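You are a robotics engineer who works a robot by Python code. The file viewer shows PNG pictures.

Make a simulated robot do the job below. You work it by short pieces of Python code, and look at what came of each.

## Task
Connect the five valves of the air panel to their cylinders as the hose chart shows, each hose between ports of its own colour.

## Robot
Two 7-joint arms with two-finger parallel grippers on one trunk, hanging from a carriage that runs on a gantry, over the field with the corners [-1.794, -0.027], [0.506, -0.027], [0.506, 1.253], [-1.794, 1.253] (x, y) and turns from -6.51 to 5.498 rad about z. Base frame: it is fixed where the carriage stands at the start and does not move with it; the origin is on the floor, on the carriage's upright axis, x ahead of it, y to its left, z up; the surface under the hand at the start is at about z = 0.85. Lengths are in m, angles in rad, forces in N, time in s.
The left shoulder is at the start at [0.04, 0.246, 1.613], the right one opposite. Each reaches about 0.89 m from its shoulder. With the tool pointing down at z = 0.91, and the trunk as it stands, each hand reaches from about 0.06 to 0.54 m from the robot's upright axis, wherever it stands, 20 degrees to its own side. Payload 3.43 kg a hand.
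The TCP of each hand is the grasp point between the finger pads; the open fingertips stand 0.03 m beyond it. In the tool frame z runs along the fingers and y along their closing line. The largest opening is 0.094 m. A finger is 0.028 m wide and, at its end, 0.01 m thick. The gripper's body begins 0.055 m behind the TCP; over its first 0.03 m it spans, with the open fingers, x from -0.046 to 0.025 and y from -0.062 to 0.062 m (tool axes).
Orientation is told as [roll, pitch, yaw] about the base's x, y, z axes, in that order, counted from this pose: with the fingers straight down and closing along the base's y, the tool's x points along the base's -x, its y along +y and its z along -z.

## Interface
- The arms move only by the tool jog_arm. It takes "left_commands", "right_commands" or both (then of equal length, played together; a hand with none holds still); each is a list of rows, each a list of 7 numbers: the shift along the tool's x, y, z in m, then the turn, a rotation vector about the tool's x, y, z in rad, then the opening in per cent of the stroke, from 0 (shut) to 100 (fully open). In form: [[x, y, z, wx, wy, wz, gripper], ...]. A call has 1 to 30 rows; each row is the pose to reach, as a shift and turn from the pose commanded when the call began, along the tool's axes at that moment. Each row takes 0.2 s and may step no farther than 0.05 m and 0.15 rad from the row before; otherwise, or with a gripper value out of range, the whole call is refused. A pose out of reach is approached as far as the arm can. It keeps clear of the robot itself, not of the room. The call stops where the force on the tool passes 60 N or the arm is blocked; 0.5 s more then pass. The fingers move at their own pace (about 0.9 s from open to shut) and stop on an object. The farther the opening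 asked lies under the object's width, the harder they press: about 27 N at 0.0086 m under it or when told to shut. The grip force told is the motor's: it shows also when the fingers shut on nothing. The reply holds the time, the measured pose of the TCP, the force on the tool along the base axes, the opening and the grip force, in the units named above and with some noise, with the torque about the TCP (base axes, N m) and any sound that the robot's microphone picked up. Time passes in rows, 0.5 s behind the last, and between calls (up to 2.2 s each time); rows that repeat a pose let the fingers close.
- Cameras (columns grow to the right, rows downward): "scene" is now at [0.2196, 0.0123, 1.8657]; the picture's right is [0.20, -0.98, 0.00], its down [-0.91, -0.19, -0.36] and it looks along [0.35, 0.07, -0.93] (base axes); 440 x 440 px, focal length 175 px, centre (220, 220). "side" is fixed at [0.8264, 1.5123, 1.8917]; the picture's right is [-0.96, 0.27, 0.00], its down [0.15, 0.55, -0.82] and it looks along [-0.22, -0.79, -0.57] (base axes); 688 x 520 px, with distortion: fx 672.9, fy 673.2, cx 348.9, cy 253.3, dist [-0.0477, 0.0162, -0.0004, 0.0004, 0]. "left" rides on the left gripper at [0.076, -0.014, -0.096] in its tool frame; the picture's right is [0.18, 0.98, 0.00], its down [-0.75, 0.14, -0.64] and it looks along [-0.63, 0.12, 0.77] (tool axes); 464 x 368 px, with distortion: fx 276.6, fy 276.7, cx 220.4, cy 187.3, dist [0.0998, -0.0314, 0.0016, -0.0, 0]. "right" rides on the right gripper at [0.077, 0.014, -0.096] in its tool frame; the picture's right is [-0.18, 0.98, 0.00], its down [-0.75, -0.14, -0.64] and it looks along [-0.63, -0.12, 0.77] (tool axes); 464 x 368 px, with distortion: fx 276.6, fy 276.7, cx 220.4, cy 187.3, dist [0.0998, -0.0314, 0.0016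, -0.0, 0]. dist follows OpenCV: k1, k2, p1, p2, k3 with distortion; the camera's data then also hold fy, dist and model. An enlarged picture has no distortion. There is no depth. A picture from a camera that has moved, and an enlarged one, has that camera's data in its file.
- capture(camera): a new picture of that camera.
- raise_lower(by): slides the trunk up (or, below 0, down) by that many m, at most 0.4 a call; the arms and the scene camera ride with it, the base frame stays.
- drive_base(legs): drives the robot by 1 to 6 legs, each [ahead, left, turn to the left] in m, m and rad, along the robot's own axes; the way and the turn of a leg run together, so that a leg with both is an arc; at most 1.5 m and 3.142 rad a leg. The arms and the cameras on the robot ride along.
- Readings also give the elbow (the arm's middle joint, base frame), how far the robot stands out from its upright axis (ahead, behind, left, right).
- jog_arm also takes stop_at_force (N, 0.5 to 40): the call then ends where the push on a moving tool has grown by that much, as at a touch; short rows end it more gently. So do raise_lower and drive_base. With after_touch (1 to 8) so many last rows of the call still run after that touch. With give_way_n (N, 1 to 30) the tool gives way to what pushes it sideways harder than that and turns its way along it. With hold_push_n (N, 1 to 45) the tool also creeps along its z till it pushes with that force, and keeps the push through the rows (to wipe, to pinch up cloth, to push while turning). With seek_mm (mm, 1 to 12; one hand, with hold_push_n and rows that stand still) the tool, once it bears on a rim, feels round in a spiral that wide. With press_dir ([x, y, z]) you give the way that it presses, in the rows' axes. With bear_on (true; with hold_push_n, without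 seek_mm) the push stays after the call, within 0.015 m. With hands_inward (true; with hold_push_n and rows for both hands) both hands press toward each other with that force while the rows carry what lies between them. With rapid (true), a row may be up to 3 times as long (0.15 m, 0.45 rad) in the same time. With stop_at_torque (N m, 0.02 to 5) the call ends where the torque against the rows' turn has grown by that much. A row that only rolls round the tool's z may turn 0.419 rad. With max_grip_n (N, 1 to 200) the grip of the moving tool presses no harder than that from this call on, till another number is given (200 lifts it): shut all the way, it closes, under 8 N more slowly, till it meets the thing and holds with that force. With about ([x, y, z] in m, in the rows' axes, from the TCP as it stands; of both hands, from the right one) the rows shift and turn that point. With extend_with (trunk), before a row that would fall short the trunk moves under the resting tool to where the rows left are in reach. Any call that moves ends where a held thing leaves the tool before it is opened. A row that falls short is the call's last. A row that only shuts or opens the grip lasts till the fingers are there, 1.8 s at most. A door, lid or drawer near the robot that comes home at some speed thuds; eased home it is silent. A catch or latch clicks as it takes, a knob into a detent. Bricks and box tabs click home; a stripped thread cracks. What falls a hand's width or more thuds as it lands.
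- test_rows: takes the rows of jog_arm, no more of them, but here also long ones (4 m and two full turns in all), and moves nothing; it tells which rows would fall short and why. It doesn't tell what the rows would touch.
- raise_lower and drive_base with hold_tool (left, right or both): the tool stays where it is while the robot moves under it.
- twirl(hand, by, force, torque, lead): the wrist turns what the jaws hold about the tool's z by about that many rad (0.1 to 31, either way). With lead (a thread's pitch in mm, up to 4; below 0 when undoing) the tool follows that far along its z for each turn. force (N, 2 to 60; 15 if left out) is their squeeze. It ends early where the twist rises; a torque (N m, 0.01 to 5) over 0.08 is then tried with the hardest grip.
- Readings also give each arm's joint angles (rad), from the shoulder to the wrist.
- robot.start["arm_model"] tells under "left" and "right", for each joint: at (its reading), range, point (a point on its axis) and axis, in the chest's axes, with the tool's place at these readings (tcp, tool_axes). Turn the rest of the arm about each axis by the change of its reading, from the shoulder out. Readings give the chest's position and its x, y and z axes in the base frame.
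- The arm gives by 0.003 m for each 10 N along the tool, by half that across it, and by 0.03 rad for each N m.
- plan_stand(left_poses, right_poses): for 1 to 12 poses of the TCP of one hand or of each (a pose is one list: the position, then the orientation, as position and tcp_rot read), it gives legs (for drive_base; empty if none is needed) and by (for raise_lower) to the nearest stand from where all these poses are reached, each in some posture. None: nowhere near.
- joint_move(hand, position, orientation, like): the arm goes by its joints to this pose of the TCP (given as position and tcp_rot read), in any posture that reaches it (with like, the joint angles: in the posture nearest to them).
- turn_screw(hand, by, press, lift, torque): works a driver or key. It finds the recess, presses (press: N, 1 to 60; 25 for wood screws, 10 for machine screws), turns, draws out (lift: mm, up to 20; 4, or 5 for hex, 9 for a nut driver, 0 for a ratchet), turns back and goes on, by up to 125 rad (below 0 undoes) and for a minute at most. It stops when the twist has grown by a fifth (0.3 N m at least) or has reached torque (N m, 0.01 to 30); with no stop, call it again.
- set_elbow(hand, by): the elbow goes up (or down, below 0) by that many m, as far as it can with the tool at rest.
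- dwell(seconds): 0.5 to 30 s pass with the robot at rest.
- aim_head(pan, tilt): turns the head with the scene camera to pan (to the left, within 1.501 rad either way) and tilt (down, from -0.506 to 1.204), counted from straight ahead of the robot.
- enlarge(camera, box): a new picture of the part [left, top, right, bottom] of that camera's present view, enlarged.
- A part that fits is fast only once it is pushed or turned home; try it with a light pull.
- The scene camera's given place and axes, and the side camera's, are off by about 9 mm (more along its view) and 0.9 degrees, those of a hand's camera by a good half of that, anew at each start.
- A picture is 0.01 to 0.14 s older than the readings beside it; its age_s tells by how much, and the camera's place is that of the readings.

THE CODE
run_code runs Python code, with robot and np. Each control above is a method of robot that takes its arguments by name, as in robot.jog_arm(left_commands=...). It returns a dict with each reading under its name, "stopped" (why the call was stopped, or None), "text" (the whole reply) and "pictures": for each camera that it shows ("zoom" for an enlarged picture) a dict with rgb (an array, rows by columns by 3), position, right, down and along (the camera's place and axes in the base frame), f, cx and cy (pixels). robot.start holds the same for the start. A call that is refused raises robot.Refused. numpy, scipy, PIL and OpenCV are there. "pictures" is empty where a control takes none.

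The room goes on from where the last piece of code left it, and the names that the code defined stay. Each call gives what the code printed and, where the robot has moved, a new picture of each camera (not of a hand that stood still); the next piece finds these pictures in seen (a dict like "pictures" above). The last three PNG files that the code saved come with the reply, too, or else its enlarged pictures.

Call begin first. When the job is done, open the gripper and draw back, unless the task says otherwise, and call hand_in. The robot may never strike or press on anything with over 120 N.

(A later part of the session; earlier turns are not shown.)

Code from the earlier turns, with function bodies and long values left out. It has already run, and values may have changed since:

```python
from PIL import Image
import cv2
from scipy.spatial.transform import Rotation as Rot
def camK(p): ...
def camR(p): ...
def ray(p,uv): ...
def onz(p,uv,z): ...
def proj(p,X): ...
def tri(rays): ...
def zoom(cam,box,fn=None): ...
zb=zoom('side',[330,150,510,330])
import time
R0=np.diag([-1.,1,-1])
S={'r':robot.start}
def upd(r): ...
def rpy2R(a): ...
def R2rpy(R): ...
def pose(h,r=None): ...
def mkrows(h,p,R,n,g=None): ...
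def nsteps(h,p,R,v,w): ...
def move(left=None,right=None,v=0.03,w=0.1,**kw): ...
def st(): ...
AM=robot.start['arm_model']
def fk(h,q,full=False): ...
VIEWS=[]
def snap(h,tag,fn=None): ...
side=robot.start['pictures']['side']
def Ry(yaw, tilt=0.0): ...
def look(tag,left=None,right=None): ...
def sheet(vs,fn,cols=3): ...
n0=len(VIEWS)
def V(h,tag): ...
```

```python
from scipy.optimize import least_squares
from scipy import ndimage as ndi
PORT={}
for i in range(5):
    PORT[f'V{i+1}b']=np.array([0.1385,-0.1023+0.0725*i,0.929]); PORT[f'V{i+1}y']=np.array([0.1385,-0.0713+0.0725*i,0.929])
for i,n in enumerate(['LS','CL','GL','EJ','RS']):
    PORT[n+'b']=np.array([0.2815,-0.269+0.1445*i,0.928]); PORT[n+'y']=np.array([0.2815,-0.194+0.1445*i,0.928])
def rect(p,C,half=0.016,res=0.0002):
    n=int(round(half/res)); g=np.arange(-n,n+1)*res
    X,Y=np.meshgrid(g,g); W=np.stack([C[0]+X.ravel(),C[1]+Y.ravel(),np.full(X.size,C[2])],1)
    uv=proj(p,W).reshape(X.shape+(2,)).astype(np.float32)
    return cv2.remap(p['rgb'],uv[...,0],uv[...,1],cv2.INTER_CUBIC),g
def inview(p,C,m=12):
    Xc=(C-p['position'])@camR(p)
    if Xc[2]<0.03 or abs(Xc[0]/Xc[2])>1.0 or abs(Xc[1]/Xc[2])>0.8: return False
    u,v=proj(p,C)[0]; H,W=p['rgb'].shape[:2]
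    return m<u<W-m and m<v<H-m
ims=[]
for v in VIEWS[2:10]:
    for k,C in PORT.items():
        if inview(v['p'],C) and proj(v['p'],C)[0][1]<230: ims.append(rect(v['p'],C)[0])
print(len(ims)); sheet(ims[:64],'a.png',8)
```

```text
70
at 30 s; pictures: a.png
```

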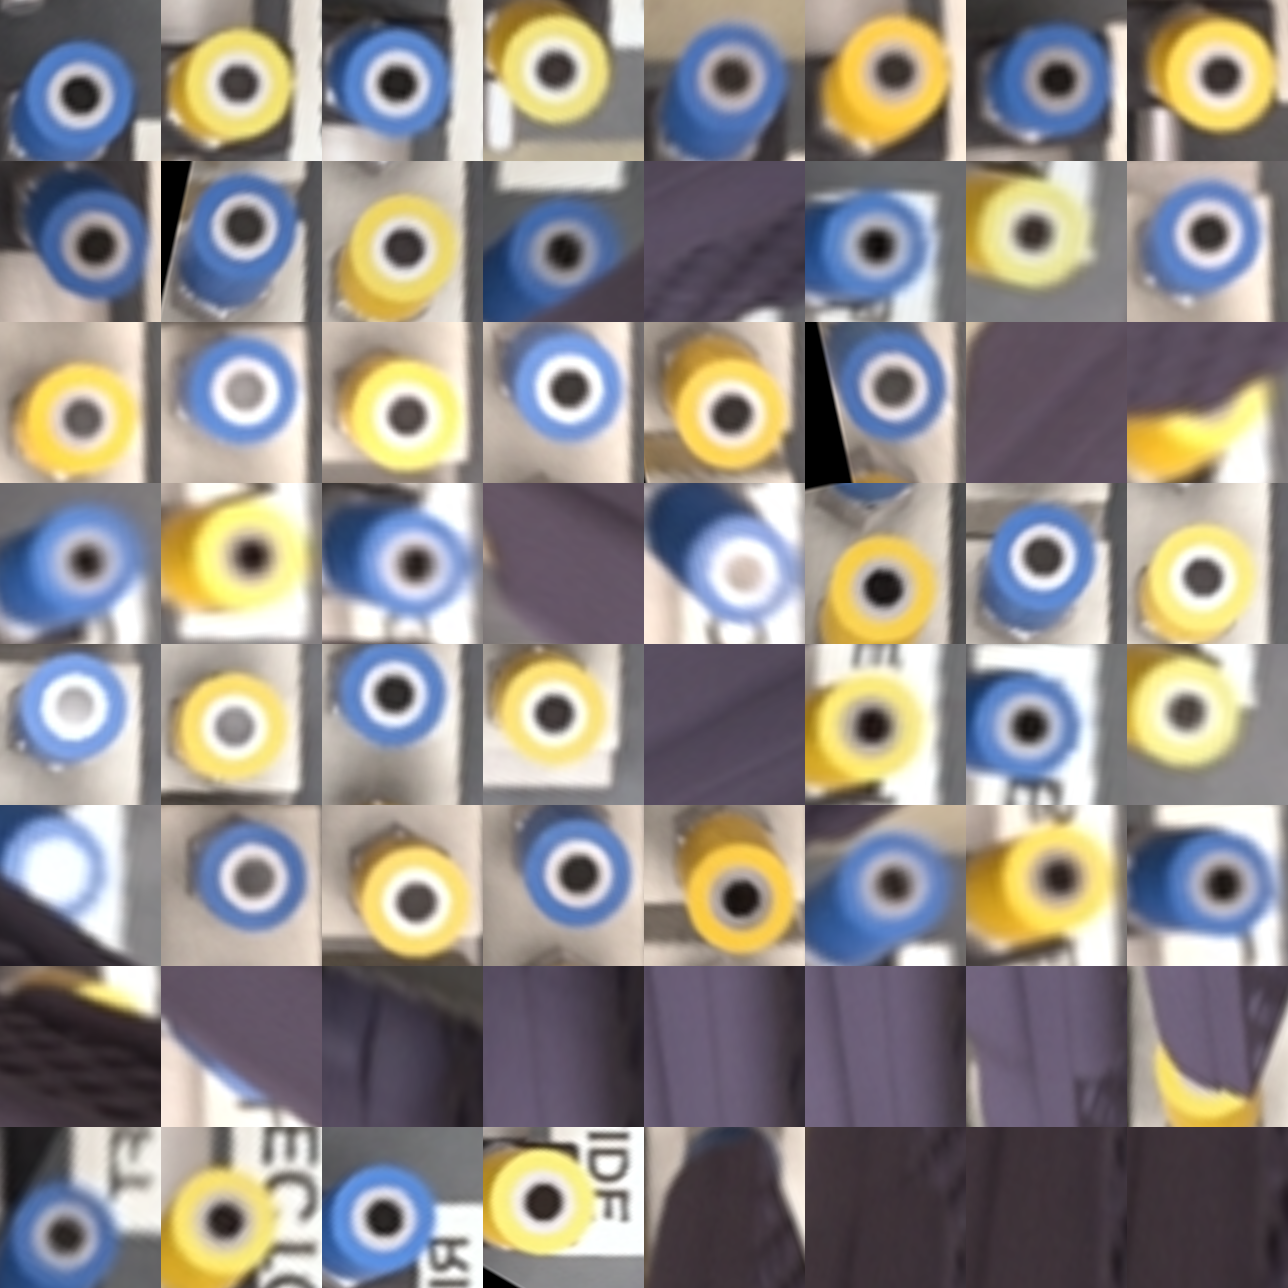

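```python
def ringfit(p,C,col):
    im,g=rect(p,C,0.018,0.0003); im=im.astype(np.float32)
    t=np.arange(-28,29)*0.0003; rr=np.hypot(*np.meshgrid(t,t))
    gray=im.mean(2)
    T=np.where(rr<0.0036,-1.,0)+np.where((rr>0.004)&(rr<0.006),1.,0)*((rr<0.0036).sum()/((rr>0.004)&(rr<0.006)).sum())
    T=T/(rr<0.0036).sum()
    sc=cv2.matchTemplate(gray,T.astype(np.float32),cv2.TM_CCORR)
    chroma=(im[...,2]-im[...,0]) if col=='b' else (im[...,0]-im[...,2])
    M=((rr>0.007)&(rr<0.0085)).astype(np.float32); M/=M.sum(); M2=(rr<0.0055).astype(np.float32); M2/=M2.sum()
    sc2=cv2.matchTemplate(np.ascontiguousarray(chroma),M-M2,cv2.TM_CCORR)
    s=sc+sc2; iy,ix=np.unravel_index(s.argmax(),s.shape)
    if sc[iy,ix]<25 or sc2[iy,ix]<30: return None
    ang=np.linspace(0,2*np.pi,48,endpoint=False); rad=np.arange(0.001,0.0082,0.0004)/0.0003
    def res(c):
        xs=c[0]+rad[:,None]*np.cos(ang); ys=c[1]+rad[:,None]*np.sin(ang)
        o=np.stack([ndi.map_coordinates(im[...,k],[ys,xs],order=1,mode='nearest') for k in range(3)])
        return (o-o.mean(2,keepdims=True)).ravel()
    f=least_squares(res,[ix+28.,iy+28.],diff_step=1e-3)
    rms=np.sqrt(np.mean(f.fun**2))
    X=np.array([C[0]+g[0]+f.x[0]*0.0003,C[1]+g[0]+f.x[1]*0.0003,C[2]])
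    return proj(p,X)[0],rms
OBS=[]
for i,v in enumerate(VIEWS):
    if i<2: continue
    for k,C in PORT.items():
        if inview(v['p'],C):
            o=ringfit(v['p'],C,k[-1])
            if o is not None and o[1]<14: OBS.append((i,k,o[0],o[1]))
print(len(OBS),{k:sum(o[1]==k for o in OBS) for k in PORT})
MOUNT={'left':(np.array([0.0765,-0.0144,-0.0958]),Rot.from_rotvec([-0.5802,-0.482,1.3259]).as_matrix()),'right':(np.array([0.0766,0.0139,-0.0958]),Rot.from_rotvec([-0.5058,-0.6096,1.6763]).as_matrix())}
def corr(p,c,base=None):
    q=dict(p)
    o,R=(np.array(p['position']),camR(p)) if base is None else base
    q['position']=o+R@c[:3]; R=R@Rot.from_rotvec(c[3:6]).as_matrix()
    q['right'],q['down'],q['along']=R.T
    return q
def viewcam(v,c,mode):
    if mode==0: return corr(v['p'],c)
    p,R=pose(v['h'],v['r']); m=MOUNT[v['h']]
    return corr(v['p'],c,(p+R@m[0],R@m[1]))
keys=list(PORT)
def ba(mode):
    def res(x):
        cams={i:viewcam(VIEWS[i],x[:6] if VIEWS[i]['h']=='left' else x[6:12],mode) for i in set(o[0] for o in OBS)}
        P=x[12:].reshape(-1,3)
        return np.concatenate([proj(cams[i],P[keys.index(k)])[0]-uv for i,k,uv,_ in OBS]+[(P[:10,2]-P[:10,2].mean())*3000,(P[10:,2]-P[10:,2].mean())*3000])
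    f=least_squares(res,np.r_[np.zeros(12),np.array([PORT[k] for k in keys]).ravel()],loss='soft_l1',x_scale=0.001)
    print('mode',mode,'rms px',np.sqrt(np.mean(f.fun[:2*len(OBS)]**2)),'\n',f.x[:6],f.x[6:12])
    return f
F0=ba(0);F1=ba(1)
for k,a,b in zip(keys,F0.x[12:].reshape(-1,3),F1.x[12:].reshape(-1,3)): print(k,a,b)
```

```text
99 {'V1b': 4, 'V1y': 3, 'V2b': 3, 'V2y': 4, 'V3b': 4, 'V3y': 5, 'V4b': 4, 'V4y': 2, 'V5b': 3, 'V5y': 4, 'LSb': 6, 'LSy': 7, 'CLb': 8, 'CLy': 6, 'GLb': 7, 'GLy': 4, 'EJb': 8, 'EJy': 5, 'RSb': 6, 'RSy': 6}
mode 0 rms px 1.0194226389961618 
 [ 0.0004 -0.0022 -0.0004 -0.0004  0.0005  0.0064] [-0.0025 -0.0077  0.004  -0.0022  0.0056 -0.003 ]
mode 1 rms px 0.9747186980646053 
 [ 0.0006 -0.004   0.0022  0.0011  0.0003  0.0078] [ 0.0005 -0.0098  0.0057 -0.0014 -0.0029 -0.0071]
V1b [ 0.1367 -0.1043  0.9214] [ 0.1361 -0.1039  0.9175]
V1y [ 0.1367 -0.0687  0.9214] [ 0.1358 -0.068   0.9176]
V2b [ 0.1369 -0.0327  0.9213] [ 0.1359 -0.0321  0.9176]
V2y [0.1368 0.0034 0.9213] [0.1361 0.0041 0.9175]
V3b [0.1365 0.0394 0.9214] [0.1363 0.0401 0.9175]
V3y [0.1366 0.0755 0.9213] [0.1362 0.0761 0.9175]
V4b [0.1362 0.1111 0.9214] [0.1364 0.1119 0.9175]
V4y [0.1361 0.147  0.9214] [0.1365 0.148  0.9175]
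V5b [0.1365 0.1834 0.9214] [0.1361 0.1847 0.9175]
V5y [0.1364 0.2191 0.9215] [0.136  0.2205 0.9176]
LSb [ 0.2808 -0.2698  0.9212] [ 0.2802 -0.2698  0.9172]
LSy [ 0.2807 -0.1964  0.9211] [ 0.2805 -0.1954  0.9171]
CLb [ 0.2808 -0.1251  0.9212] [ 0.2806 -0.1239  0.9172]
CLy [ 0.2808 -0.0511  0.9212] [ 0.2805 -0.0499  0.9172]
GLb [0.2807 0.02   0.9212] [0.2805 0.0212 0.9172]
GLy [0.2805 0.0946 0.9212] [0.2806 0.0953 0.9172]
EJb [0.2808 0.1659 0.9211] [0.2805 0.1662 0.9172]
EJy [0.2806 0.2398 0.9211] [0.2807 0.2405 0.9172]
RSb [0.2807 0.3107 0.9211] [0.2805 0.3114 0.9172]
RSy [0.2805 0.3846 0.9212] [0.2805 0.3852 0.9172]
at 30 s; pictures: none, as the robot has not moved
```

```python
for F in (F0,F1):
    rs=F.fun[:2*len(OBS)].reshape(-1,2)
    for i in sorted(set(o[0] for o in OBS)):
        m=[j for j,o in enumerate(OBS) if o[0]==i]
        print(i,VIEWS[i]['h'],VIEWS[i]['tag'],len(m),rs[m].mean(0).round(2),rs[m].std(0).round(2))
    print()
for v in VIEWS[2:]:
    p,R=pose(v['h'],v['r']); m=MOUNT[v['h']]
    q=v['r'][v['h']+'_joint angles']; P,Rf=fk(v['h'],q); A=np.array(v['r']['chest axes']).T
    print(v['h'],v['tag'],(v['p']['position']-p-R@m[0])*1000,Rot.from_matrix(camR(v['p'])@(R@m[1]).T).as_rotvec()*1000,(A@P+v['r']['chest position']-p)*1000)
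```

```text
2 left c0 4 [-0.63  0.06] [0.05 0.06]
3 right c0 5 [0.19 0.11] [0.15 0.07]
4 left v0 5 [ 0.68 -1.14] [0.39 0.55]
5 right v0 12 [0.46 0.47] [1.24 0.41]
6 left s1 10 [0.06 0.09] [0.32 0.24]
7 right s1 7 [-0.12  0.13] [0.25 0.41]
8 left s2 6 [-0.54 -0.2 ] [0.66 1.88]
9 right s2 5 [ 0.57 -1.02] [0.05 0.3 ]
10 left s3 8 [1.93 0.35] [2.58 1.3 ]
11 right s3 7 [ 0.11 -0.98] [0.22 0.52]
12 left s4 4 [ 0.08 -0.59] [0.52 0.24]
13 right s4 5 [0.62 0.89] [0.25 0.15]
14 left s5 2 [-0.61  0.65] [0.12 0.26]
15 right s5 3 [-0.73 -0.26] [0.13 0.28]
16 left s6 4 [-0.6   0.51] [0.25 0.34]
17 right s6 1 [-0.13 -0.16] [0. 0.]
18 left s7 1 [-0.81  0.11] [0. 0.]
19 right s7 10 [-0.75  0.02] [0.32 0.21]

2 left c0 4 [ 0.14 -0.07] [0.22 0.15]
3 right c0 5 [-1.36 -0.37] [0.49 0.11]
4 left v0 5 [0.01 0.31] [0.15 0.09]
5 right v0 12 [ 0.44 -0.02] [1.3 0.3]
6 left s1 10 [-0.3  -0.45] [0.28 0.15]
7 right s1 7 [-0.    0.57] [0.16 0.19]
8 left s2 6 [ 0.42 -0.97] [0.75 2.18]
9 right s2 5 [0.64 0.08] [0.09 0.13]
10 left s3 8 [1.11 0.99] [2.61 1.26]
11 right s3 7 [0.12 0.09] [0.31 0.23]
12 left s4 4 [ 0.27 -0.48] [0.35 0.23]
13 right s4 5 [0.14 0.49] [0.21 0.15]
14 left s5 2 [-0.2  -0.84] [0.09 0.18]
15 right s5 3 [-0.87  0.48] [0.13 0.16]
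16 left s6 4 [-0.34  0.67] [0.22 0.08]
17 right s6 1 [ 1.56 -0.74] [0. 0.]
18 left s7 1 [-0.19  0.56] [0. 0.]
19 right s7 10 [ 0.07 -0.63] [0.14 0.18]

left c0 [-0.7043  0.9958  0.591 ] [-1.8423 -0.777   0.2614] [0.8666 1.7109 0.6061]
right c0 [-1.1085 -1.4042  1.0395] [-2.8595 -0.1294 -0.3666] [ 0.0644 -0.0898  0.2527]
left v0 [ 1.3042 -0.7042  0.238 ] [-3.221  -0.7881  0.8569] [0.0305 0.9357 0.9373]
right v0 [-0.7725 -0.151   0.2861] [-0.9535 -0.4044 -1.9272] [0.425  0.9817 1.3885]
left s1 [-0.0794 -1.5217 -0.9281] [ 1.0537  1.4782 -0.5125] [-0.3734  0.3244  1.0372]
right s1 [ 0.7917  0.0326 -0.0731] [ 0.1658  1.026  -1.0371] [0.2175 0.4174 1.4124]
left s2 [ 0.7068 -0.6794  0.0808] [ 3.8953 -0.8566 -0.2348] [0.5297 0.8718 2.2586]
right s2 [1.5863 0.0666 0.6686] [-0.7664  1.3542  2.5293] [1.2253 1.2592 1.5505]
left s3 [ 0.0069 -0.7969 -0.29  ] [-3.3856  0.1355 -2.3083] [ 1.8372 -0.4257  1.411 ]
right s3 [-0.4737 -0.7816  1.143 ] [ 0.7135 -1.0694 -0.7365] [0.4761 0.3021 1.4411]
left s4 [ 0.8185 -0.9121 -1.486 ] [ 1.8408  0.3288 -0.8846] [1.1699 0.2463 0.1652]
right s4 [ 0.461  -1.2454 -0.8183] [0.9036 1.285  2.3035] [ 1.7366  0.2672 -0.3826]
left s5 [-0.3071 -1.8486 -0.3779] [-0.4119 -0.5765  1.9731] [ 0.4465 -0.3503 -0.9073]
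right s5 [ 1.0537 -1.4746 -0.4067] [ 0.1478 -0.3639 -1.0776] [ 0.1218 -0.197  -0.1414]
left s6 [-0.3565 -0.9642  1.9127] [-1.285   0.7827 -0.7664] [1.2464 1.0162 1.3359]
right s6 [ 1.487   0.3149 -1.3094] [-0.344  -1.7597  0.9282] [ 2.4961  1.5138 -0.0931]
left s7 [-1.0824 -0.8136 -0.1416] [ 1.8605 -0.3125  1.5904] [ 0.2911 -0.0002  0.8341]
right s7 [ 1.442   0.5979 -0.4094] [-2.4706 -0.9704 -0.9115] [ 0.9895  0.7009 -0.6637]
at 30 s; pictures: none, as the robot has not moved
```

```python
rs=F1.fun[:2*len(OBS)].reshape(-1,2)
OBS=[o for o,e in zip(OBS,rs) if np.linalg.norm(e)<2.5]
def basecam(v):
    p,R=pose(v['h'],v['r']); m=MOUNT[v['h']]
    o=0.5*(p+R@m[0]+v['p']['position']); Ra=R@m[1]
    return o,Ra@Rot.from_rotvec(0.5*Rot.from_matrix(Ra.T@camR(v['p'])).as_rotvec()).as_matrix()
def grid(x):
    P={}
    for i in range(5):
        P[f'V{i+1}b']=np.array([x[0],x[1]+x[2]*2*i,x[7]]); P[f'V{i+1}y']=np.array([x[0],x[1]+x[2]*(2*i+1),x[7]])
    for i,n in enumerate(['LS','CL','GL','EJ','RS']):
        P[n+'b']=np.array([x[3],x[4]+x[5]*i,x[8]]); P[n+'y']=np.array([x[3],x[4]+x[5]*i+x[6],x[8]])
    return P
def ba2(zfix=None):
    ids=sorted(set(o[0] for o in OBS)); B={i:basecam(VIEWS[i]) for i in ids}
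    def res(x):
        P=grid(x[12:21]); e=x[21:].reshape(-1,6); out=[]
        for j,i in enumerate(ids):
            c=corr(VIEWS[i]['p'],(x[:6] if VIEWS[i]['h']=='left' else x[6:12])+e[j],B[i])
            m=[o for o in OBS if o[0]==i]
            out.append((proj(c,np.array([P[o[1]] for o in m]))-np.array([o[2] for o in m])).ravel()/0.15)
        out.append((e/np.array([.0007]*3+[.0012]*3)).ravel()); out.append(x[:12]/np.array(([.004]*3+[.007]*3)*2))
        if zfix is not None: out.append([(x[19]-zfix)/0.0005])
        return np.concatenate(out)
    f=least_squares(res,np.r_[np.zeros(12),0.1363,-0.104,0.036,0.2806,-0.2698,0.145,0.074,0.92,0.92,np.zeros(6*len(ids))],loss='soft_l1',x_scale=0.001)
    sd=np.sqrt(np.diag(np.linalg.inv(f.jac.T@f.jac)))
    print('cost',np.sqrt(np.mean(f.fun**2)));print(f.x[:6],sd[:6]);print(f.x[6:12],sd[6:12]);print(f.x[12:21],sd[12:21])
    return f
F2=ba2(); CAL={'left':F2.x[:6],'right':F2.x[6:12]}; PORT=grid(F2.x[12:21])
def cam(v): return corr(v['p'],CAL[v['h']],basecam(v))
def topmap(p,x0,x1,y0,y1,z,res=0.0004,step=0.01,lab=2):
    # picture: right = +y, down = +x
    xs=np.arange(x0,x1,res); ys=np.arange(y0,y1,res); Y,X=np.meshgrid(ys,xs)
    uv=proj(p,np.stack([X.ravel(),Y.ravel(),np.full(X.size,z)],1)).reshape(X.shape+(2,)).astype(np.float32)
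    im=cv2.remap(p['rgb'],uv[...,0],uv[...,1],cv2.INTER_CUBIC)
    ov=im.copy()
    for k in range(int(np.ceil(x0/step)),int(x1/step)+1):
        r_=int(round((k*step-x0)/res)); cv2.line(ov,(0,r_),(im.shape[1],r_),(255,0,0),1)
        if k%lab==0: cv2.putText(im,'%.2f'%(k*step),(2,r_-2),0,0.4,(0,0,0),1)
    for k in range(int(np.ceil(y0/step)),int(np.floor(y1/step))+1):
        c_=int(round((k*step-y0)/res)); cv2.line(ov,(c_,0),(c_,im.shape[0]),(255,0,0),1)
        if k%lab==0: cv2.putText(im,'%.2f'%(k*step),(c_+1,10),0,0.4,(0,0,0),1)
    return cv2.addWeighted(im,0.8,ov,0.2,0)
sheet([topmap(cam(V('right','c0')),0.38,0.58,-0.02,0.16,0.865),topmap(cam(V('left','s3')),0.38,0.58,-0.02,0.16,0.865),topmap(cam(V('right','s6')),0.38,0.58,-0.44,-0.26,0.865),topmap(cam(V('left','s7')),0.38,0.58,0.42,0.6,0.865)],'a.png',2)
```

```text
cost 0.38568118599053974
[-0.0009  0.0001 -0.0026  0.0015  0.0037  0.0085] [0.0005 0.0018 0.0021 0.0011 0.0012 0.0008]
[-0.0004 -0.0061  0.0015 -0.0019 -0.0001 -0.0069] [0.0004 0.0018 0.0021 0.001  0.0008 0.0006]
[ 0.1366 -0.1044  0.036   0.2806 -0.2694  0.145   0.074   0.9234  0.9235] [0.0003 0.0003 0.     0.0003 0.0004 0.0001 0.0001 0.0028 0.0028]
at 30 s; pictures: a.png
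```

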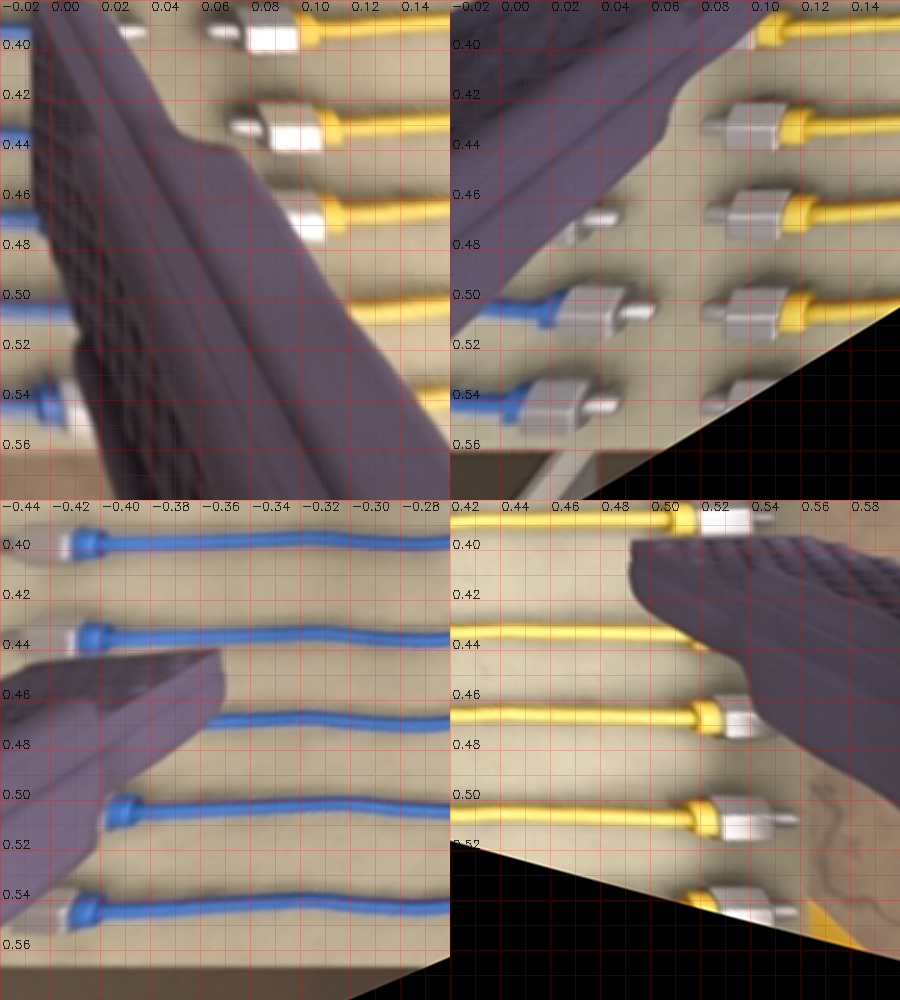

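```python
look('s8',left=([0.30,0.47,1.12],Ry(0,0)),right=([0.25,-0.25,1.12],Ry(0,0)))
zs1=zoom('scene',[135,225,305,360],'a.png')
zs2=zoom('side',[440,105,610,295],'b.png')
zs3=zoom('side',[340,150,500,320])
print(zs1['rgb'].shape,zs2['rgb'].shape)
```

```text
(440, 440, 3) (516, 688, 3)
at 35 s; pictures: scene, right, left, side, a.png, b.png
```

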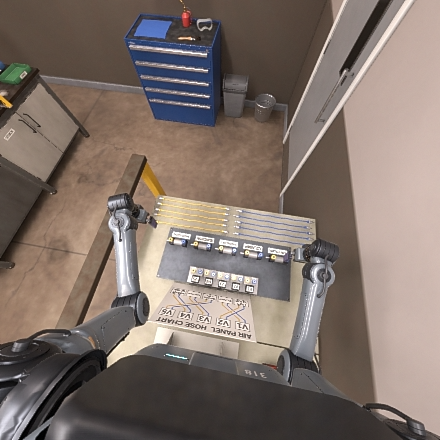

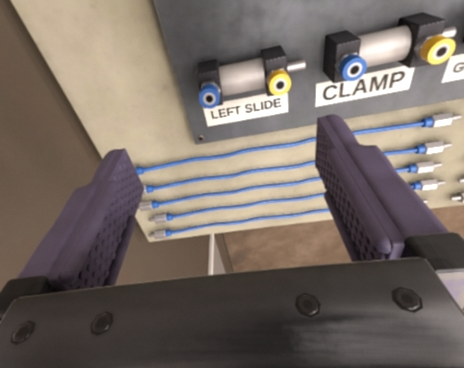

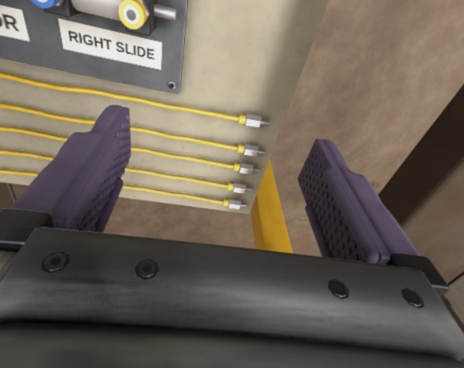

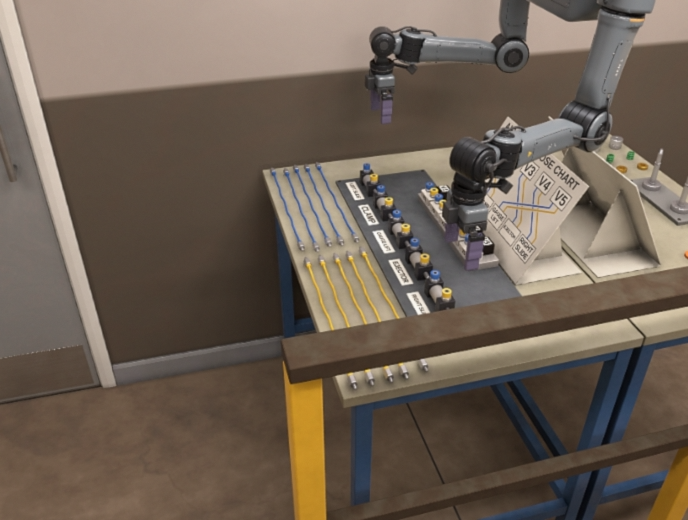

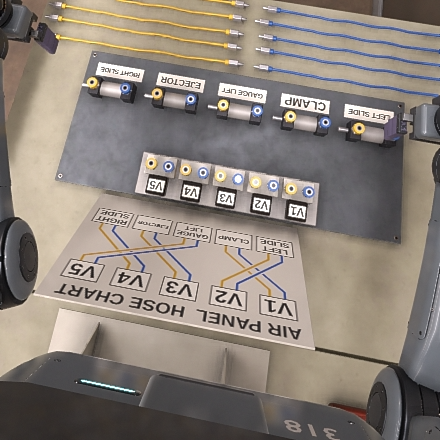

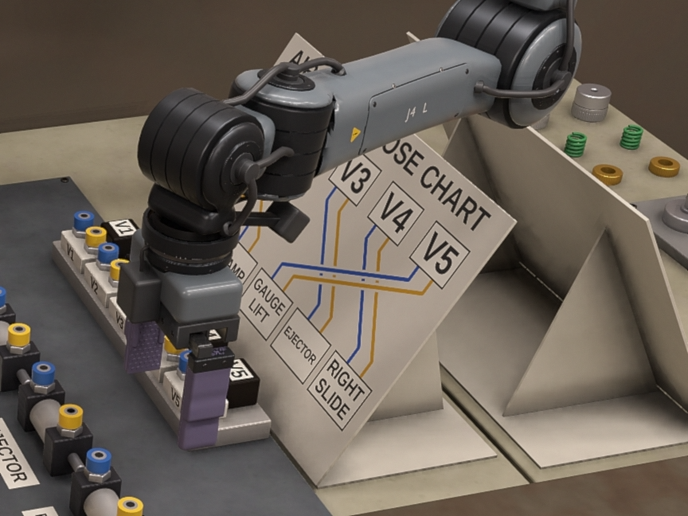

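```python
def fitcam(p,pts):
    def res(c):
        return np.r_[(proj(corr(p,c),np.array([PORT[k] for k in pts]))-np.array(list(pts.values()))).ravel(),c/np.array([.009]*3+[.015]*3)]
    f=least_squares(res,np.zeros(6),x_scale=0.001); print(f.x,np.sqrt(np.mean(f.fun**2))); return f.x
cs=fitcam(zb,{'V1b':(371,99),'V1y':(383,115),'V3b':(424,167),'V4y':(468,227),'V5y':(499,269),'LSb':(191,45),'LSy':(211,75),'CLb':(231,107),'CLy':(254,143),'GLb':(276,180),'GLy':(302,220),'EJb':(328,262),'EJy':(356,307),'RSb':(386,355),'RSy':(420,406)})
cc=fitcam(zs1,{'V1b':(308,191),'V1y':(291,188),'V5y':(152,163),'V5b':(167,166),'RSy':(92,82),'RSb':(126,88),'EJy':(158,95),'EJb':(191,101),'GLy':(223,107),'GLb':(257,112),'CLy':(289,117),'CLb':(324,123),'LSy':(358,129)})
CAL['side']=cs; CAL['scene']=cc
A=corr(zs2,cs);B=corr(zs1,cc)
for n,a,b in [('top+y',(516,220),(34,293)),('top-y',(297,33),(315,349)),('bot+y',(317,487),(107,199)),('2nd top',(646,212),(60,309))]:
    print(n,tri([ray(A,a),ray(B,b)]))
sc0=corr(robot.start['pictures']['scene'],cc); sd0=corr(side,cs)
print('rail end',tri([ray(sd0,(283,339)),ray(sc0,(128,173))]),tri([ray(sd0,(287,364)),ray(sc0,(113,171))]))
print('table corner',tri([ray(sd0,(263,170)),ray(sc0,(307,237))]),tri([ray(sd0,(343,401)),ray(sc0,(144,211))]))
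print('wall',onz(sd0,(115,384),0),onz(sd0,(280,355),0))
```

```text
[ 0.0071 -0.0077  0.0008 -0.0069 -0.008   0.0002] 0.5806805891145828
[ 0.     -0.0014 -0.0272 -0.0051  0.015   0.0265] 0.9245090982598667
top+y (array([-0.0889,  0.3211,  1.1148]), [np.float64(0.0006906677656411853), np.float64(0.0006906677656411247)])
top-y (array([-0.0887, -0.1024,  1.1112]), [np.float64(0.001423568519814494), np.float64(0.0014235685198145656)])
bot+y (array([0.0525, 0.3095, 0.8414]), [np.float64(0.0006953927238653053), np.float64(0.0006953927238653367)])
2nd top (array([-0.1568,  0.3142,  1.0985]), [np.float64(0.05818627685688304), np.float64(0.05818627685688309)])
rail end (array([0.7015, 0.61  , 1.0786]), [np.float64(0.002057404160748273), np.float64(0.002057404160748363)]) (array([0.7017, 0.6878, 1.0875]), [np.float64(0.005173443166723271), np.float64(0.005173443166723477)])
table corner (array([ 0.5822, -0.468 ,  0.8513]), [np.float64(0.005464673885071799), np.float64(0.005464673885071908)]) (array([0.5818, 0.5745, 0.8442]), [np.float64(0.0007418201174937772), np.float64(0.0007418201174939653)])
wall [ 1.2208 -0.4905  0.    ] [ 0.5732 -0.4806  0.    ]
at 35 s; pictures: none, as the robot has not moved
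```

```python
AX={h:np.array(AM[h]['axis'])/np.linalg.norm(AM[h]['axis'],axis=1)[:,None] for h in AM}
PT={h:np.array(AM[h]['point']) for h in AM}; AT={h:np.array(AM[h]['at']) for h in AM}; LIM=np.array(AM['left']['range'])
def rodr(a,t):
    K=np.array([[0,-a[2],a[1]],[a[2],0,-a[0]],[-a[1],a[0],0]]); return np.eye(3)+np.sin(t)*K+(1-np.cos(t))*K@K
def fkw(h,q,B):
    R=rodr((0,0,1),B[2]); t=np.array([B[0],B[1],B[3]]); pts=np.zeros((7,3)); axs=np.zeros((7,3))
    for i in range(7):
        pts[i]=R@PT[h][i]+t; axs[i]=R@AX[h][i]
        R=R@rodr(AX[h][i],q[i]-AT[h][i]); t=pts[i]-R@PT[h][i]
    return R@np.array(AM[h]['tcp'])+t,R@R0,pts,axs
def logR(R):
    v=np.array([R[2,1]-R[1,2],R[0,2]-R[2,0],R[1,0]-R[0,1]])/2; s=np.linalg.norm(v); c=(np.trace(R)-1)/2
    return v if s<1e-9 else v/s*np.arctan2(s,c)
QM=LIM.mean(1); QR=(LIM[:,1]-LIM[:,0])/2
def ik(h,p,R,B,q0,it=60,ns=0.1):
    q=np.array(q0,float)
    for k in range(it):
        P,Rc,pts,axs=fkw(h,q,B); e=np.r_[p-P,0.3*logR(R@Rc.T)]
        J=np.vstack([np.cross(axs,P-pts).T,0.3*axs.T])
        Ji=J.T@np.linalg.inv(J@J.T+1e-4*np.eye(6)); dq=Ji@e
        if k<it-8:
            u=(q-QM)/QR; dq+=(np.eye(7)-Ji@J)@(-ns*8*u**5/QR)
        m=np.abs(dq).max()
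        if m>0.3: dq*=0.3/m
        q=np.clip(q+dq,LIM[:,0]+0.01,LIM[:,1]-0.01)
    P,Rc,_,_=fkw(h,q,B)
    return q,np.linalg.norm(p-P)+0.3*np.linalg.norm(logR(R@Rc.T))
def margin(q): return np.min(np.minimum(q-LIM[:,0],LIM[:,1]-q))
def spheres(h,q,B):
    P,R,pts,axs=fkw(h,q,B); L=[]
    for t in np.linspace(0,1,5): L.append((*(pts[1]*(1-t)+pts[3]*t),0.06))
    for t in np.linspace(0.2,0.85,5): L.append((*(pts[3]*(1-t)+pts[4]*t),0.042))
    for s in (-1,1):
        L.append((*(pts[4]+s*0.015*axs[4]),0.04)); L.append((*(pts[5]+s*0.015*axs[5]),0.04))
    sy=-0.014 if h=='left' else 0.014
    for x,y,z,r in [(0,0,-0.135,0.04),(0,0.018,-0.095,0.03),(0,-0.018,-0.095,0.03),(-0.03,0,-0.075,0.018),(-0.03,0,-0.105,0.018),(0,0.025,-0.065,0.022),(0,-0.025,-0.065,0.022),(0.083,sy,-0.105,0.02),(0.055,sy,-0.125,0.015),(0,0,-0.03,0.025)]:
        L.append((*(P+R@np.array([x,y,z])),r))
    return np.array(L)
def envclear(Sp):
    c=Sp[:,:3];r=Sp[:,3]; out={}
    a=np.array([0.0525,0.845]);d=np.array([-0.1415,0.269]);l=np.linalg.norm(d);d=d/l
    t=np.clip((c[:,[0,2]]-a)@d,0,l); nn=a+t[:,None]*d
    out['chart']=np.min(np.linalg.norm(np.c_[c[:,[0,2]]-nn,c[:,1]-np.clip(c[:,1],-0.105,0.322)],axis=1)-r)
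    out['table']=np.min(c[:,2]-0.85-r)
    out['wall']=np.min(c[:,1]+0.47-r)
    out['rail']=np.min(np.linalg.norm(c-np.clip(c,[-2,0.605,0.9],[0.72,0.70,1.09]),axis=1)-r)
    return out
def pairclear(A,B): return np.min(np.linalg.norm(A[:,None,:3]-B[None,:,:3],axis=2)-A[:,None,3]-B[None,:,3])
DN=np.array([0,0,-1.])
def toolR(s,d,alpha,opt):
    z=np.cos(alpha)*d+np.sin(alpha)*s; x=np.cos(alpha)*s-np.sin(alpha)*d
    if opt=='A': x=-x
    return np.stack([x,np.cross(z,x),z],1)
def bestik(h,p,R,B,n=6,seed=0):
    rg=np.random.default_rng(seed); best=None
    for k in range(n):
        q0=np.array([0,0.3,0,1.2,0,-0.8,0])+rg.normal(size=7)*np.array([.3,.3,.9,.3,.5,.5,1.5])
        q,e=ik(h,p,R,B,np.clip(q0,LIM[:,0],LIM[:,1]),it=45)
        if e<0.002 and (best is None or margin(q)>margin(best)): best=q
    return best
t0=time.time()
a45=np.radians(45)
def insR(az,alpha,opt): return toolR(DN,-np.array([np.cos(az),np.sin(az),0]),alpha,opt)
for hd,hv,hc in ((-np.pi/2,'right','left'),(np.pi/2,'left','right')):
  for dy in (-0.1,0.05,0.2,0.35):
    B=[0.21,0.1+dy*(1 if hd<0 else -1),hd,1.6]
    for h,R,C in ((hv,insR(np.pi,a45,'A'),[0.1366,0.1,0.935]),(hc,insR(0,a45,'B'),[0.28,0.1,0.935]),(hc,insR(0,a45,'A'),[0.28,0.1,0.935])):
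        q=bestik(h,np.array(C)-0.02*R[:,2],R,B)
        print(round(hd,1),dy,h,None if q is None else (q.round(2),round(margin(q),2),round(envclear(spheres(h,q,B))['chart'],3)))
print(time.time()-t0)
```

```text
-1.6 -0.1 right (array([-0.94,  0.41, -0.41,  1.56, -0.55, -0.09,  2.3 ]), np.float64(0.22), np.float64(-0.022))
-1.6 -0.1 left (array([-0.35,  0.77, -1.48,  1.58,  0.16, -0.  , -0.26]), np.float64(0.8), np.float64(0.266))
-1.6 -0.1 left (array([-0.93,  0.41, -0.42,  1.56, -0.54, -0.09,  2.3 ]), np.float64(0.22), np.float64(0.266))
-1.6 0.05 right (array([-0.71,  0.29, -0.21,  1.6 , -0.86, -0.33,  2.45]), np.float64(0.44), np.float64(-0.036))
-1.6 0.05 left (array([-0.3 ,  0.76, -1.09,  1.66, -0.27, -0.09, -0.19]), np.float64(0.85), np.float64(0.266))
-1.6 0.05 left (array([-0.71,  0.29, -0.21,  1.6 , -0.85, -0.34,  2.44]), np.float64(0.44), np.float64(0.266))
-1.6 0.2 right (array([-0.35,  0.25, -0.18,  1.44, -1.06, -0.43,  2.63]), np.float64(0.37), np.float64(-0.036))
-1.6 0.2 left (array([ 0.02,  0.69, -1.07,  1.53, -0.51, -0.06, -0.  ]), np.float64(0.95), np.float64(0.266))
-1.6 0.2 left (array([-0.35,  0.24, -0.18,  1.44, -1.05, -0.44,  2.62]), np.float64(0.38), np.float64(0.266))
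-1.6 0.35 right (array([ 0.06,  0.08,  0.02,  1.02, -1.2 , -0.62,  2.51]), np.float64(0.26), np.float64(-0.033))
-1.6 0.35 left (array([ 0.36,  0.53, -1.1 ,  1.18, -0.71,  0.08,  0.06]), np.float64(0.76), np.float64(0.266))
-1.6 0.35 left (array([ 0.05,  0.07,  0.02,  1.02, -1.2 , -0.63,  2.51]), np.float64(0.27), np.float64(0.266))
1.6 -0.1 left (array([-0.94,  0.41, -0.41,  1.56, -0.55, -0.09,  2.3 ]), np.float64(0.22), np.float64(-0.022))
1.6 -0.1 right (array([-0.35,  0.77, -1.48,  1.58,  0.16, -0.  , -0.25]), np.float64(0.8), np.float64(0.266))
1.6 -0.1 right (array([-0.93,  0.41, -0.42,  1.56, -0.54, -0.09,  2.3 ]), np.float64(0.22), np.float64(0.266))
1.6 0.05 left (array([-0.71,  0.29, -0.21,  1.6 , -0.86, -0.33,  2.45]), np.float64(0.44), np.float64(-0.035))
1.6 0.05 right (array([-0.3 ,  0.76, -1.09,  1.66, -0.27, -0.09, -0.19]), np.float64(0.85), np.float64(0.266))
1.6 0.05 right (array([-0.71,  0.29, -0.21,  1.6 , -0.85, -0.34,  2.44]), np.float64(0.44), np.float64(0.266))
1.6 0.2 left (array([-0.35,  0.25, -0.18,  1.44, -1.06, -0.43,  2.63]), np.float64(0.37), np.float64(-0.036))
1.6 0.2 right (array([ 0.02,  0.69, -1.07,  1.54, -0.51, -0.06, -0.  ]), np.float64(0.95), np.float64(0.266))
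1.6 0.2 right (array([-0.35,  0.24, -0.18,  1.44, -1.05, -0.44,  2.62]), np.float64(0.38), np.float64(0.266))
1.6 0.35 left (array([ 0.06,  0.08,  0.02,  1.02, -1.2 , -0.62,  2.51]), np.float64(0.26), np.float64(-0.033))
1.6 0.35 right (array([ 0.36,  0.53, -1.1 ,  1.18, -0.71,  0.08,  0.06]), np.float64(0.76), np.float64(0.266))
1.6 0.35 right (array([ 0.05,  0.07,  0.02,  1.02, -1.2 , -0.63,  2.51]), np.float64(0.27), np.float64(0.266))
2.427185297012329
at 35 s; pictures: none, as the robot has not moved
```

```python
def baseof(r=None):
    r=r or S['r']; c=r['chest position']; A=np.array(r['chest axes'])
    return np.array([c[0],c[1],np.arctan2(A[0][1],A[0][0]),c[2]])
for h in ('left','right'):
    vs=[v for v in VIEWS[2:] if v['h']==h]
    for a,b in zip(vs[1:-1],vs[2:]):
        q=np.array(a['r'][h+'_joint angles']); B=baseof(b['r']); p0,Ra=pose(h,a['r']); p1,Rb=pose(h,b['r']); w=logR(Rb@Ra.T)
        for t in np.linspace(0,1,15)[1:]:
            q,e=ik(h,p0+(p1-p0)*t,Rot.from_rotvec(w*t).as_matrix()@Ra,B,q,it=3,ns=0)
        print(h,b['tag'],q.round(2),np.array(b['r'][h+'_joint angles']).round(2))
```

```text
left s1 [-0.3   0.07 -0.42  1.98  0.01 -1.81  0.42] [-0.3   0.07 -0.42  1.98  0.01 -1.81  0.41]
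left s2 [-0.27 -0.07  0.13  1.9  -0.5  -1.63 -0.85] [-0.27 -0.07  0.13  1.91 -0.49 -1.64 -0.85]
left s3 [-0.1   0.   -0.17  1.7  -0.6  -1.61 -0.92] [-0.1   0.   -0.17  1.7  -0.61 -1.61 -0.93]
left s4 [-0.1  -0.01  0.03  1.72  0.06 -1.62 -0.09] [-0.09 -0.01  0.03  1.72  0.05 -1.62 -0.09]
left s5 [-0.13  0.07 -0.22  1.75  0.77 -1.62  0.96] [-0.13  0.07 -0.22  1.75  0.77 -1.62  0.96]
left s6 [-0.02  0.14 -0.8   1.74  0.94 -1.67  1.46] [-0.02  0.14 -0.8   1.74  0.94 -1.67  1.46]
left s7 [ 0.06  0.11  0.01  1.62  0.74 -1.73  0.84] [ 0.06  0.11  0.01  1.62  0.74 -1.73  0.85]
left s8 [ 0.08  0.03  0.4   1.65  0.01 -1.74 -0.41] [ 0.09  0.03  0.4   1.65  0.   -1.74 -0.4 ]
right s1 [-0.35  0.06 -0.16  1.97  0.13 -1.75  0.05] [-0.35  0.06 -0.16  1.97  0.13 -1.76  0.04]
right s2 [-0.28 -0.07  0.17  1.91 -0.37 -1.63 -1.01] [-0.28 -0.07  0.16  1.92 -0.37 -1.64 -1.  ]
right s3 [-0.12  0.01 -0.14  1.71 -0.49 -1.59 -1.06] [-0.12  0.01 -0.14  1.71 -0.49 -1.6  -1.06]
right s4 [-0.09  0.02 -0.15  1.71  0.23 -1.62 -0.09] [-0.09  0.02 -0.14  1.71  0.21 -1.62 -0.08]
right s5 [-0.1   0.09 -0.32  1.73  0.91 -1.64  0.93] [-0.1   0.09 -0.32  1.73  0.9  -1.64  0.93]
right s6 [ 0.14  0.09 -0.04  1.53  0.78 -1.71  0.75] [ 0.15  0.09 -0.04  1.52  0.77 -1.7   0.76]
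right s7 [ 0.06  0.07 -0.91  1.64  1.   -1.68  1.4 ] [ 0.06  0.06 -0.91  1.64  1.   -1.67  1.41]
right s8 [-0.14  0.04  0.09  1.89  0.29 -1.76 -0.36] [-0.13 -0.03  0.18  1.89  0.02 -1.76 -0.2 ]
at 35 s; pictures: none, as the robot has not moved
```

```python
ZT=0.85; ZP=0.9225
# plug centre in the tool frame for a tilt alpha: lowest finger corner 1 mm over the table, 3 mm behind the plug's middle
def plug_in_tool(alpha,opt,hc=0.007,gap=0.001,back=0.003):
    s=np.array([0,1.,0]); R=toolR(s,DN,alpha,opt)
    corner=np.array([0.013 if opt=='A' else -0.013,0,0.03])
    return corner+R.T@(s*back-DN*(hc-gap))
def tcp_for(C,s,d,alpha,opt,off=None):
    R=toolR(np.array(s,float),np.array(d,float),alpha,opt)
    return np.array(C)-R@(plug_in_tool(alpha,opt) if off is None else off),R
def sd(az,th):
    # az: outward direction of this end; th: 0 lying, pi/2 stem down
    u=np.array([np.cos(az),np.sin(az),0]); return np.cos(th)*u+np.sin(th)*DN, np.cos(th)*DN-np.sin(th)*u
def simpath(q,way,cfg,n=6,verbose=False):
    # way: list of (B,{h:(C,az,th)})
    q={h:np.array(q[h]) for h in q}; out=[]
    for k in range(1,len(way)):
        m=dict(lim=9,env=9,pair=9,err=0)
        for t in np.linspace(0,1,n+1)[1:]:
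            B=np.array(way[k-1][0])*(1-t)+np.array(way[k][0])*t; sp={}
            for h in q:
                a,b=way[k-1][1][h],way[k][1][h]
                p,R=tcp_for(np.array(a[0])*(1-t)+np.array(b[0])*t,*sd(a[1]*(1-t)+b[1]*t,a[2]*(1-t)+b[2]*t),*cfg[h])
                q[h],e=ik(h,p,R,B,q[h],it=3,ns=0); sp[h]=spheres(h,q[h],B)
                m['err']=max(m['err'],e); m['lim']=min(m['lim'],margin(q[h])); ec=envclear(sp[h]); m['env']=min(m['env'],ec['chart'],ec['wall'],ec['rail'])
            m['pair']=min(m['pair'],pairclear(sp['left'],sp['right']))
        out.append(m)
        if verbose: print(k,{a:round(float(b),3) for a,b in m.items()},q['left'].round(2),q['right'].round(2))
    return out,q
CH={'V1':'CL','V2':'LS','V3':'EJ','V4':'RS','V5':'GL'}
def mkway(name,Pl,Pr,Bp,Bi,hv,phiv,phic,zc=1.12):
    Vp=PORT[name]+[0,0,0.012]; Cp=PORT[CH[name[:2]]+name[2]]+[0,0,0.012]
    mid=(Pl+Pr)/2; h=np.pi/2; ey=np.array([0,1.,0])
    azl,azr=-h,h
    if hv=='left': fl,fr,al,ar=Vp,Cp,-np.pi+phiv,phic
    else: fl,fr,al,ar=Cp,Vp,-phic,np.pi-phiv
    up=lambda P,z: np.r_[P[:2],z]
    return [(Bp,{'left':(Pl,azl,0),'right':(Pr,azr,0)}),
        (Bp,{'left':(up(Pl,0.92),azl,0),'right':(up(Pr,0.92),azr,0)}),
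        (Bp,{'left':(up(mid-0.19*ey,0.98),azl,h/2),'right':(up(mid+0.19*ey,0.98),azr,h/2)}),
        (Bp,{'left':(up(mid-0.11*ey,1.02),azl,h),'right':(up(mid+0.11*ey,1.02),azr,h)}),
        (Bi,{'left':(up(fl,zc),al,h),'right':(up(fr,zc),ar,h)}),
        (Bi,{'left':(fl,al,h),'right':(fr,ar,h)})]
def startq(way,cfg,j3={'left':0,'right':0}):
    q={}
    for h in ('left','right'):
        C,az,th=way[0][1][h]; p,R=tcp_for(C,*sd(az,th),*cfg[h])
        best=None
        for j7 in (-1.5,1.5):
            qq,e=ik(h,p,R,way[0][0],[-0.2,0.1,j3[h],1.0,0,-0.8,j7],it=25,ns=0)
            if best is None or e-0.001*margin(qq)<best[1]: best=(qq,e-0.001*margin(qq))
        q[h]=best[0]
    return q
for name,y0,hv in (('V2b',-0.2,'right'),('V4y',0.31,'left'),('V1y',0.31,'left')):
    cfg={hv:(np.radians(47),'A'),('left' if hv=='right' else 'right'):(a45,'B')}
    ym=(PORT[name][1]+PORT[CH[name[:2]]+name[2]][1])/2
    way=mkway(name,np.array([0.43,y0-0.218,0.857]),np.array([0.43,y0+0.218,0.857]),[0.5,max(y0,-0.02),np.pi,1.58],[0.5,max(ym,-0.02),np.pi,1.62],hv,0.3,0.3)
    q=startq(way,cfg); print(name,q); simpath(q,way,cfg,verbose=True)
```

```text
V2b {'left': array([ 0.0975,  0.7199, -1.5163,  1.4073, -0.6162, -1.4583,  0.4898]), 'right': array([-0.0526, -0.3914, -1.5768,  0.3091,  0.883 , -1.532 ,  2.2992])}
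1 {'lim': 0.01, 'env': -0.091, 'pair': 0.039, 'err': 0.091} [-0.08  0.85 -1.25  1.69 -0.72 -1.62  0.45] [ 0.   -0.39 -2.04  0.32  1.46 -2.    1.65]
2 {'lim': 0.01, 'env': -0.186, 'pair': 0.097, 'err': 0.73} [ 0.44  1.41 -1.94  2.09 -0.1  -0.66  0.12] [ 0.08 -0.39 -1.6   0.04  1.46 -2.   -0.24]
3 {'lim': 0.01, 'env': -0.191, 'pair': 0.287, 'err': 0.789} [ 0.43  1.44 -1.95  1.9   0.    0.34  0.07] [ 0.47 -0.35 -0.01  0.04  1.46 -2.   -1.87]
4 {'lim': 0.01, 'env': -0.189, 'pair': 0.317, 'err': 0.632} [ 0.18  1.22 -1.9   2.22  1.06 -0.46  0.6 ] [ 0.9  -0.39  0.25  0.07  1.46 -1.72 -1.83]
5 {'lim': 0.01, 'env': -0.154, 'pair': 0.293, 'err': 0.077} [ 0.13  0.83 -1.86  1.49  0.94 -0.34  0.98] [ 0.71 -0.3   0.19  0.04 -0.02 -1.42  0.51]
V4y {'left': array([-0.3529, -0.1619, -0.731 ,  0.8756,  1.4561, -0.688 ,  1.2497]), 'right': array([-0.0017,  0.3278, -1.342 ,  1.2498, -0.6809, -1.7323,  0.4697])}
1 {'lim': 0.01, 'env': 0.052, 'pair': -0.008, 'err': 0.068} [-0.58 -0.28 -0.47  1.32  1.46 -0.36  0.87] [-0.14  0.42 -1.16  1.55 -0.71 -1.94  0.39]
2 {'lim': 0.01, 'env': 0.008, 'pair': 0.028, 'err': 0.0} [-1.01 -0.05 -0.28  2.14  0.64 -1.06  1.11] [ 0.27  0.97 -1.7   2.15 -0.4  -1.13  0.44]
3 {'lim': 0.01, 'env': -0.009, 'pair': 0.245, 'err': 0.164} [-0.81 -0.07  0.36  1.98 -1.46 -0.65  2.58] [ 0.31  1.12 -1.85  2.07  0.04 -0.14  0.12]
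4 {'lim': 0.01, 'env': 0.02, 'pair': 0.274, 'err': 0.124} [ 1.06  0.26 -1.51  0.88 -1.46  0.25  2.44] [-0.08  0.8  -1.63  2.19  1.21 -0.62  0.17]
5 {'lim': 0.01, 'env': 0.023, 'pair': 0.267, 'err': 0.207} [ 0.84 -0.12 -2.56  0.17 -0.24  1.32  2.99] [-0.04  0.58 -1.61  1.47  0.91 -0.41  0.7 ]
V1y {'left': array([-0.3529, -0.1619, -0.731 ,  0.8756,  1.4561, -0.688 ,  1.2497]), 'right': array([-0.0017,  0.3278, -1.342 ,  1.2498, -0.6809, -1.7323,  0.4697])}
1 {'lim': 0.01, 'env': 0.052, 'pair': -0.008, 'err': 0.068} [-0.58 -0.28 -0.47  1.32  1.46 -0.36  0.87] [-0.14  0.42 -1.16  1.55 -0.71 -1.94  0.39]
2 {'lim': 0.01, 'env': 0.008, 'pair': 0.028, 'err': 0.0} [-1.01 -0.05 -0.28  2.14  0.64 -1.06  1.11] [ 0.27  0.97 -1.7   2.15 -0.4  -1.13  0.44]
3 {'lim': 0.01, 'env': -0.009, 'pair': 0.245, 'err': 0.164} [-0.81 -0.07  0.36  1.98 -1.46 -0.65  2.58] [ 0.31  1.12 -1.85  2.07  0.04 -0.14  0.12]
4 {'lim': 0.01, 'env': 0.088, 'pair': 0.186, 'err': 0.12} [ 1.06  0.08 -1.49  0.73 -1.46  0.23  2.47] [-0.14  0.3  -1.57  1.94  1.36 -0.67 -0.14]
5 {'lim': 0.01, 'env': 0.036, 'pair': 0.179, 'err': 0.246} [ 0.79 -0.25 -2.56  0.05 -0.2   1.33  2.99] [-0.09  0.2  -1.53  1.24  0.94 -0.46  0.53]
at 35 s; pictures: none, as the robot has not moved
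```

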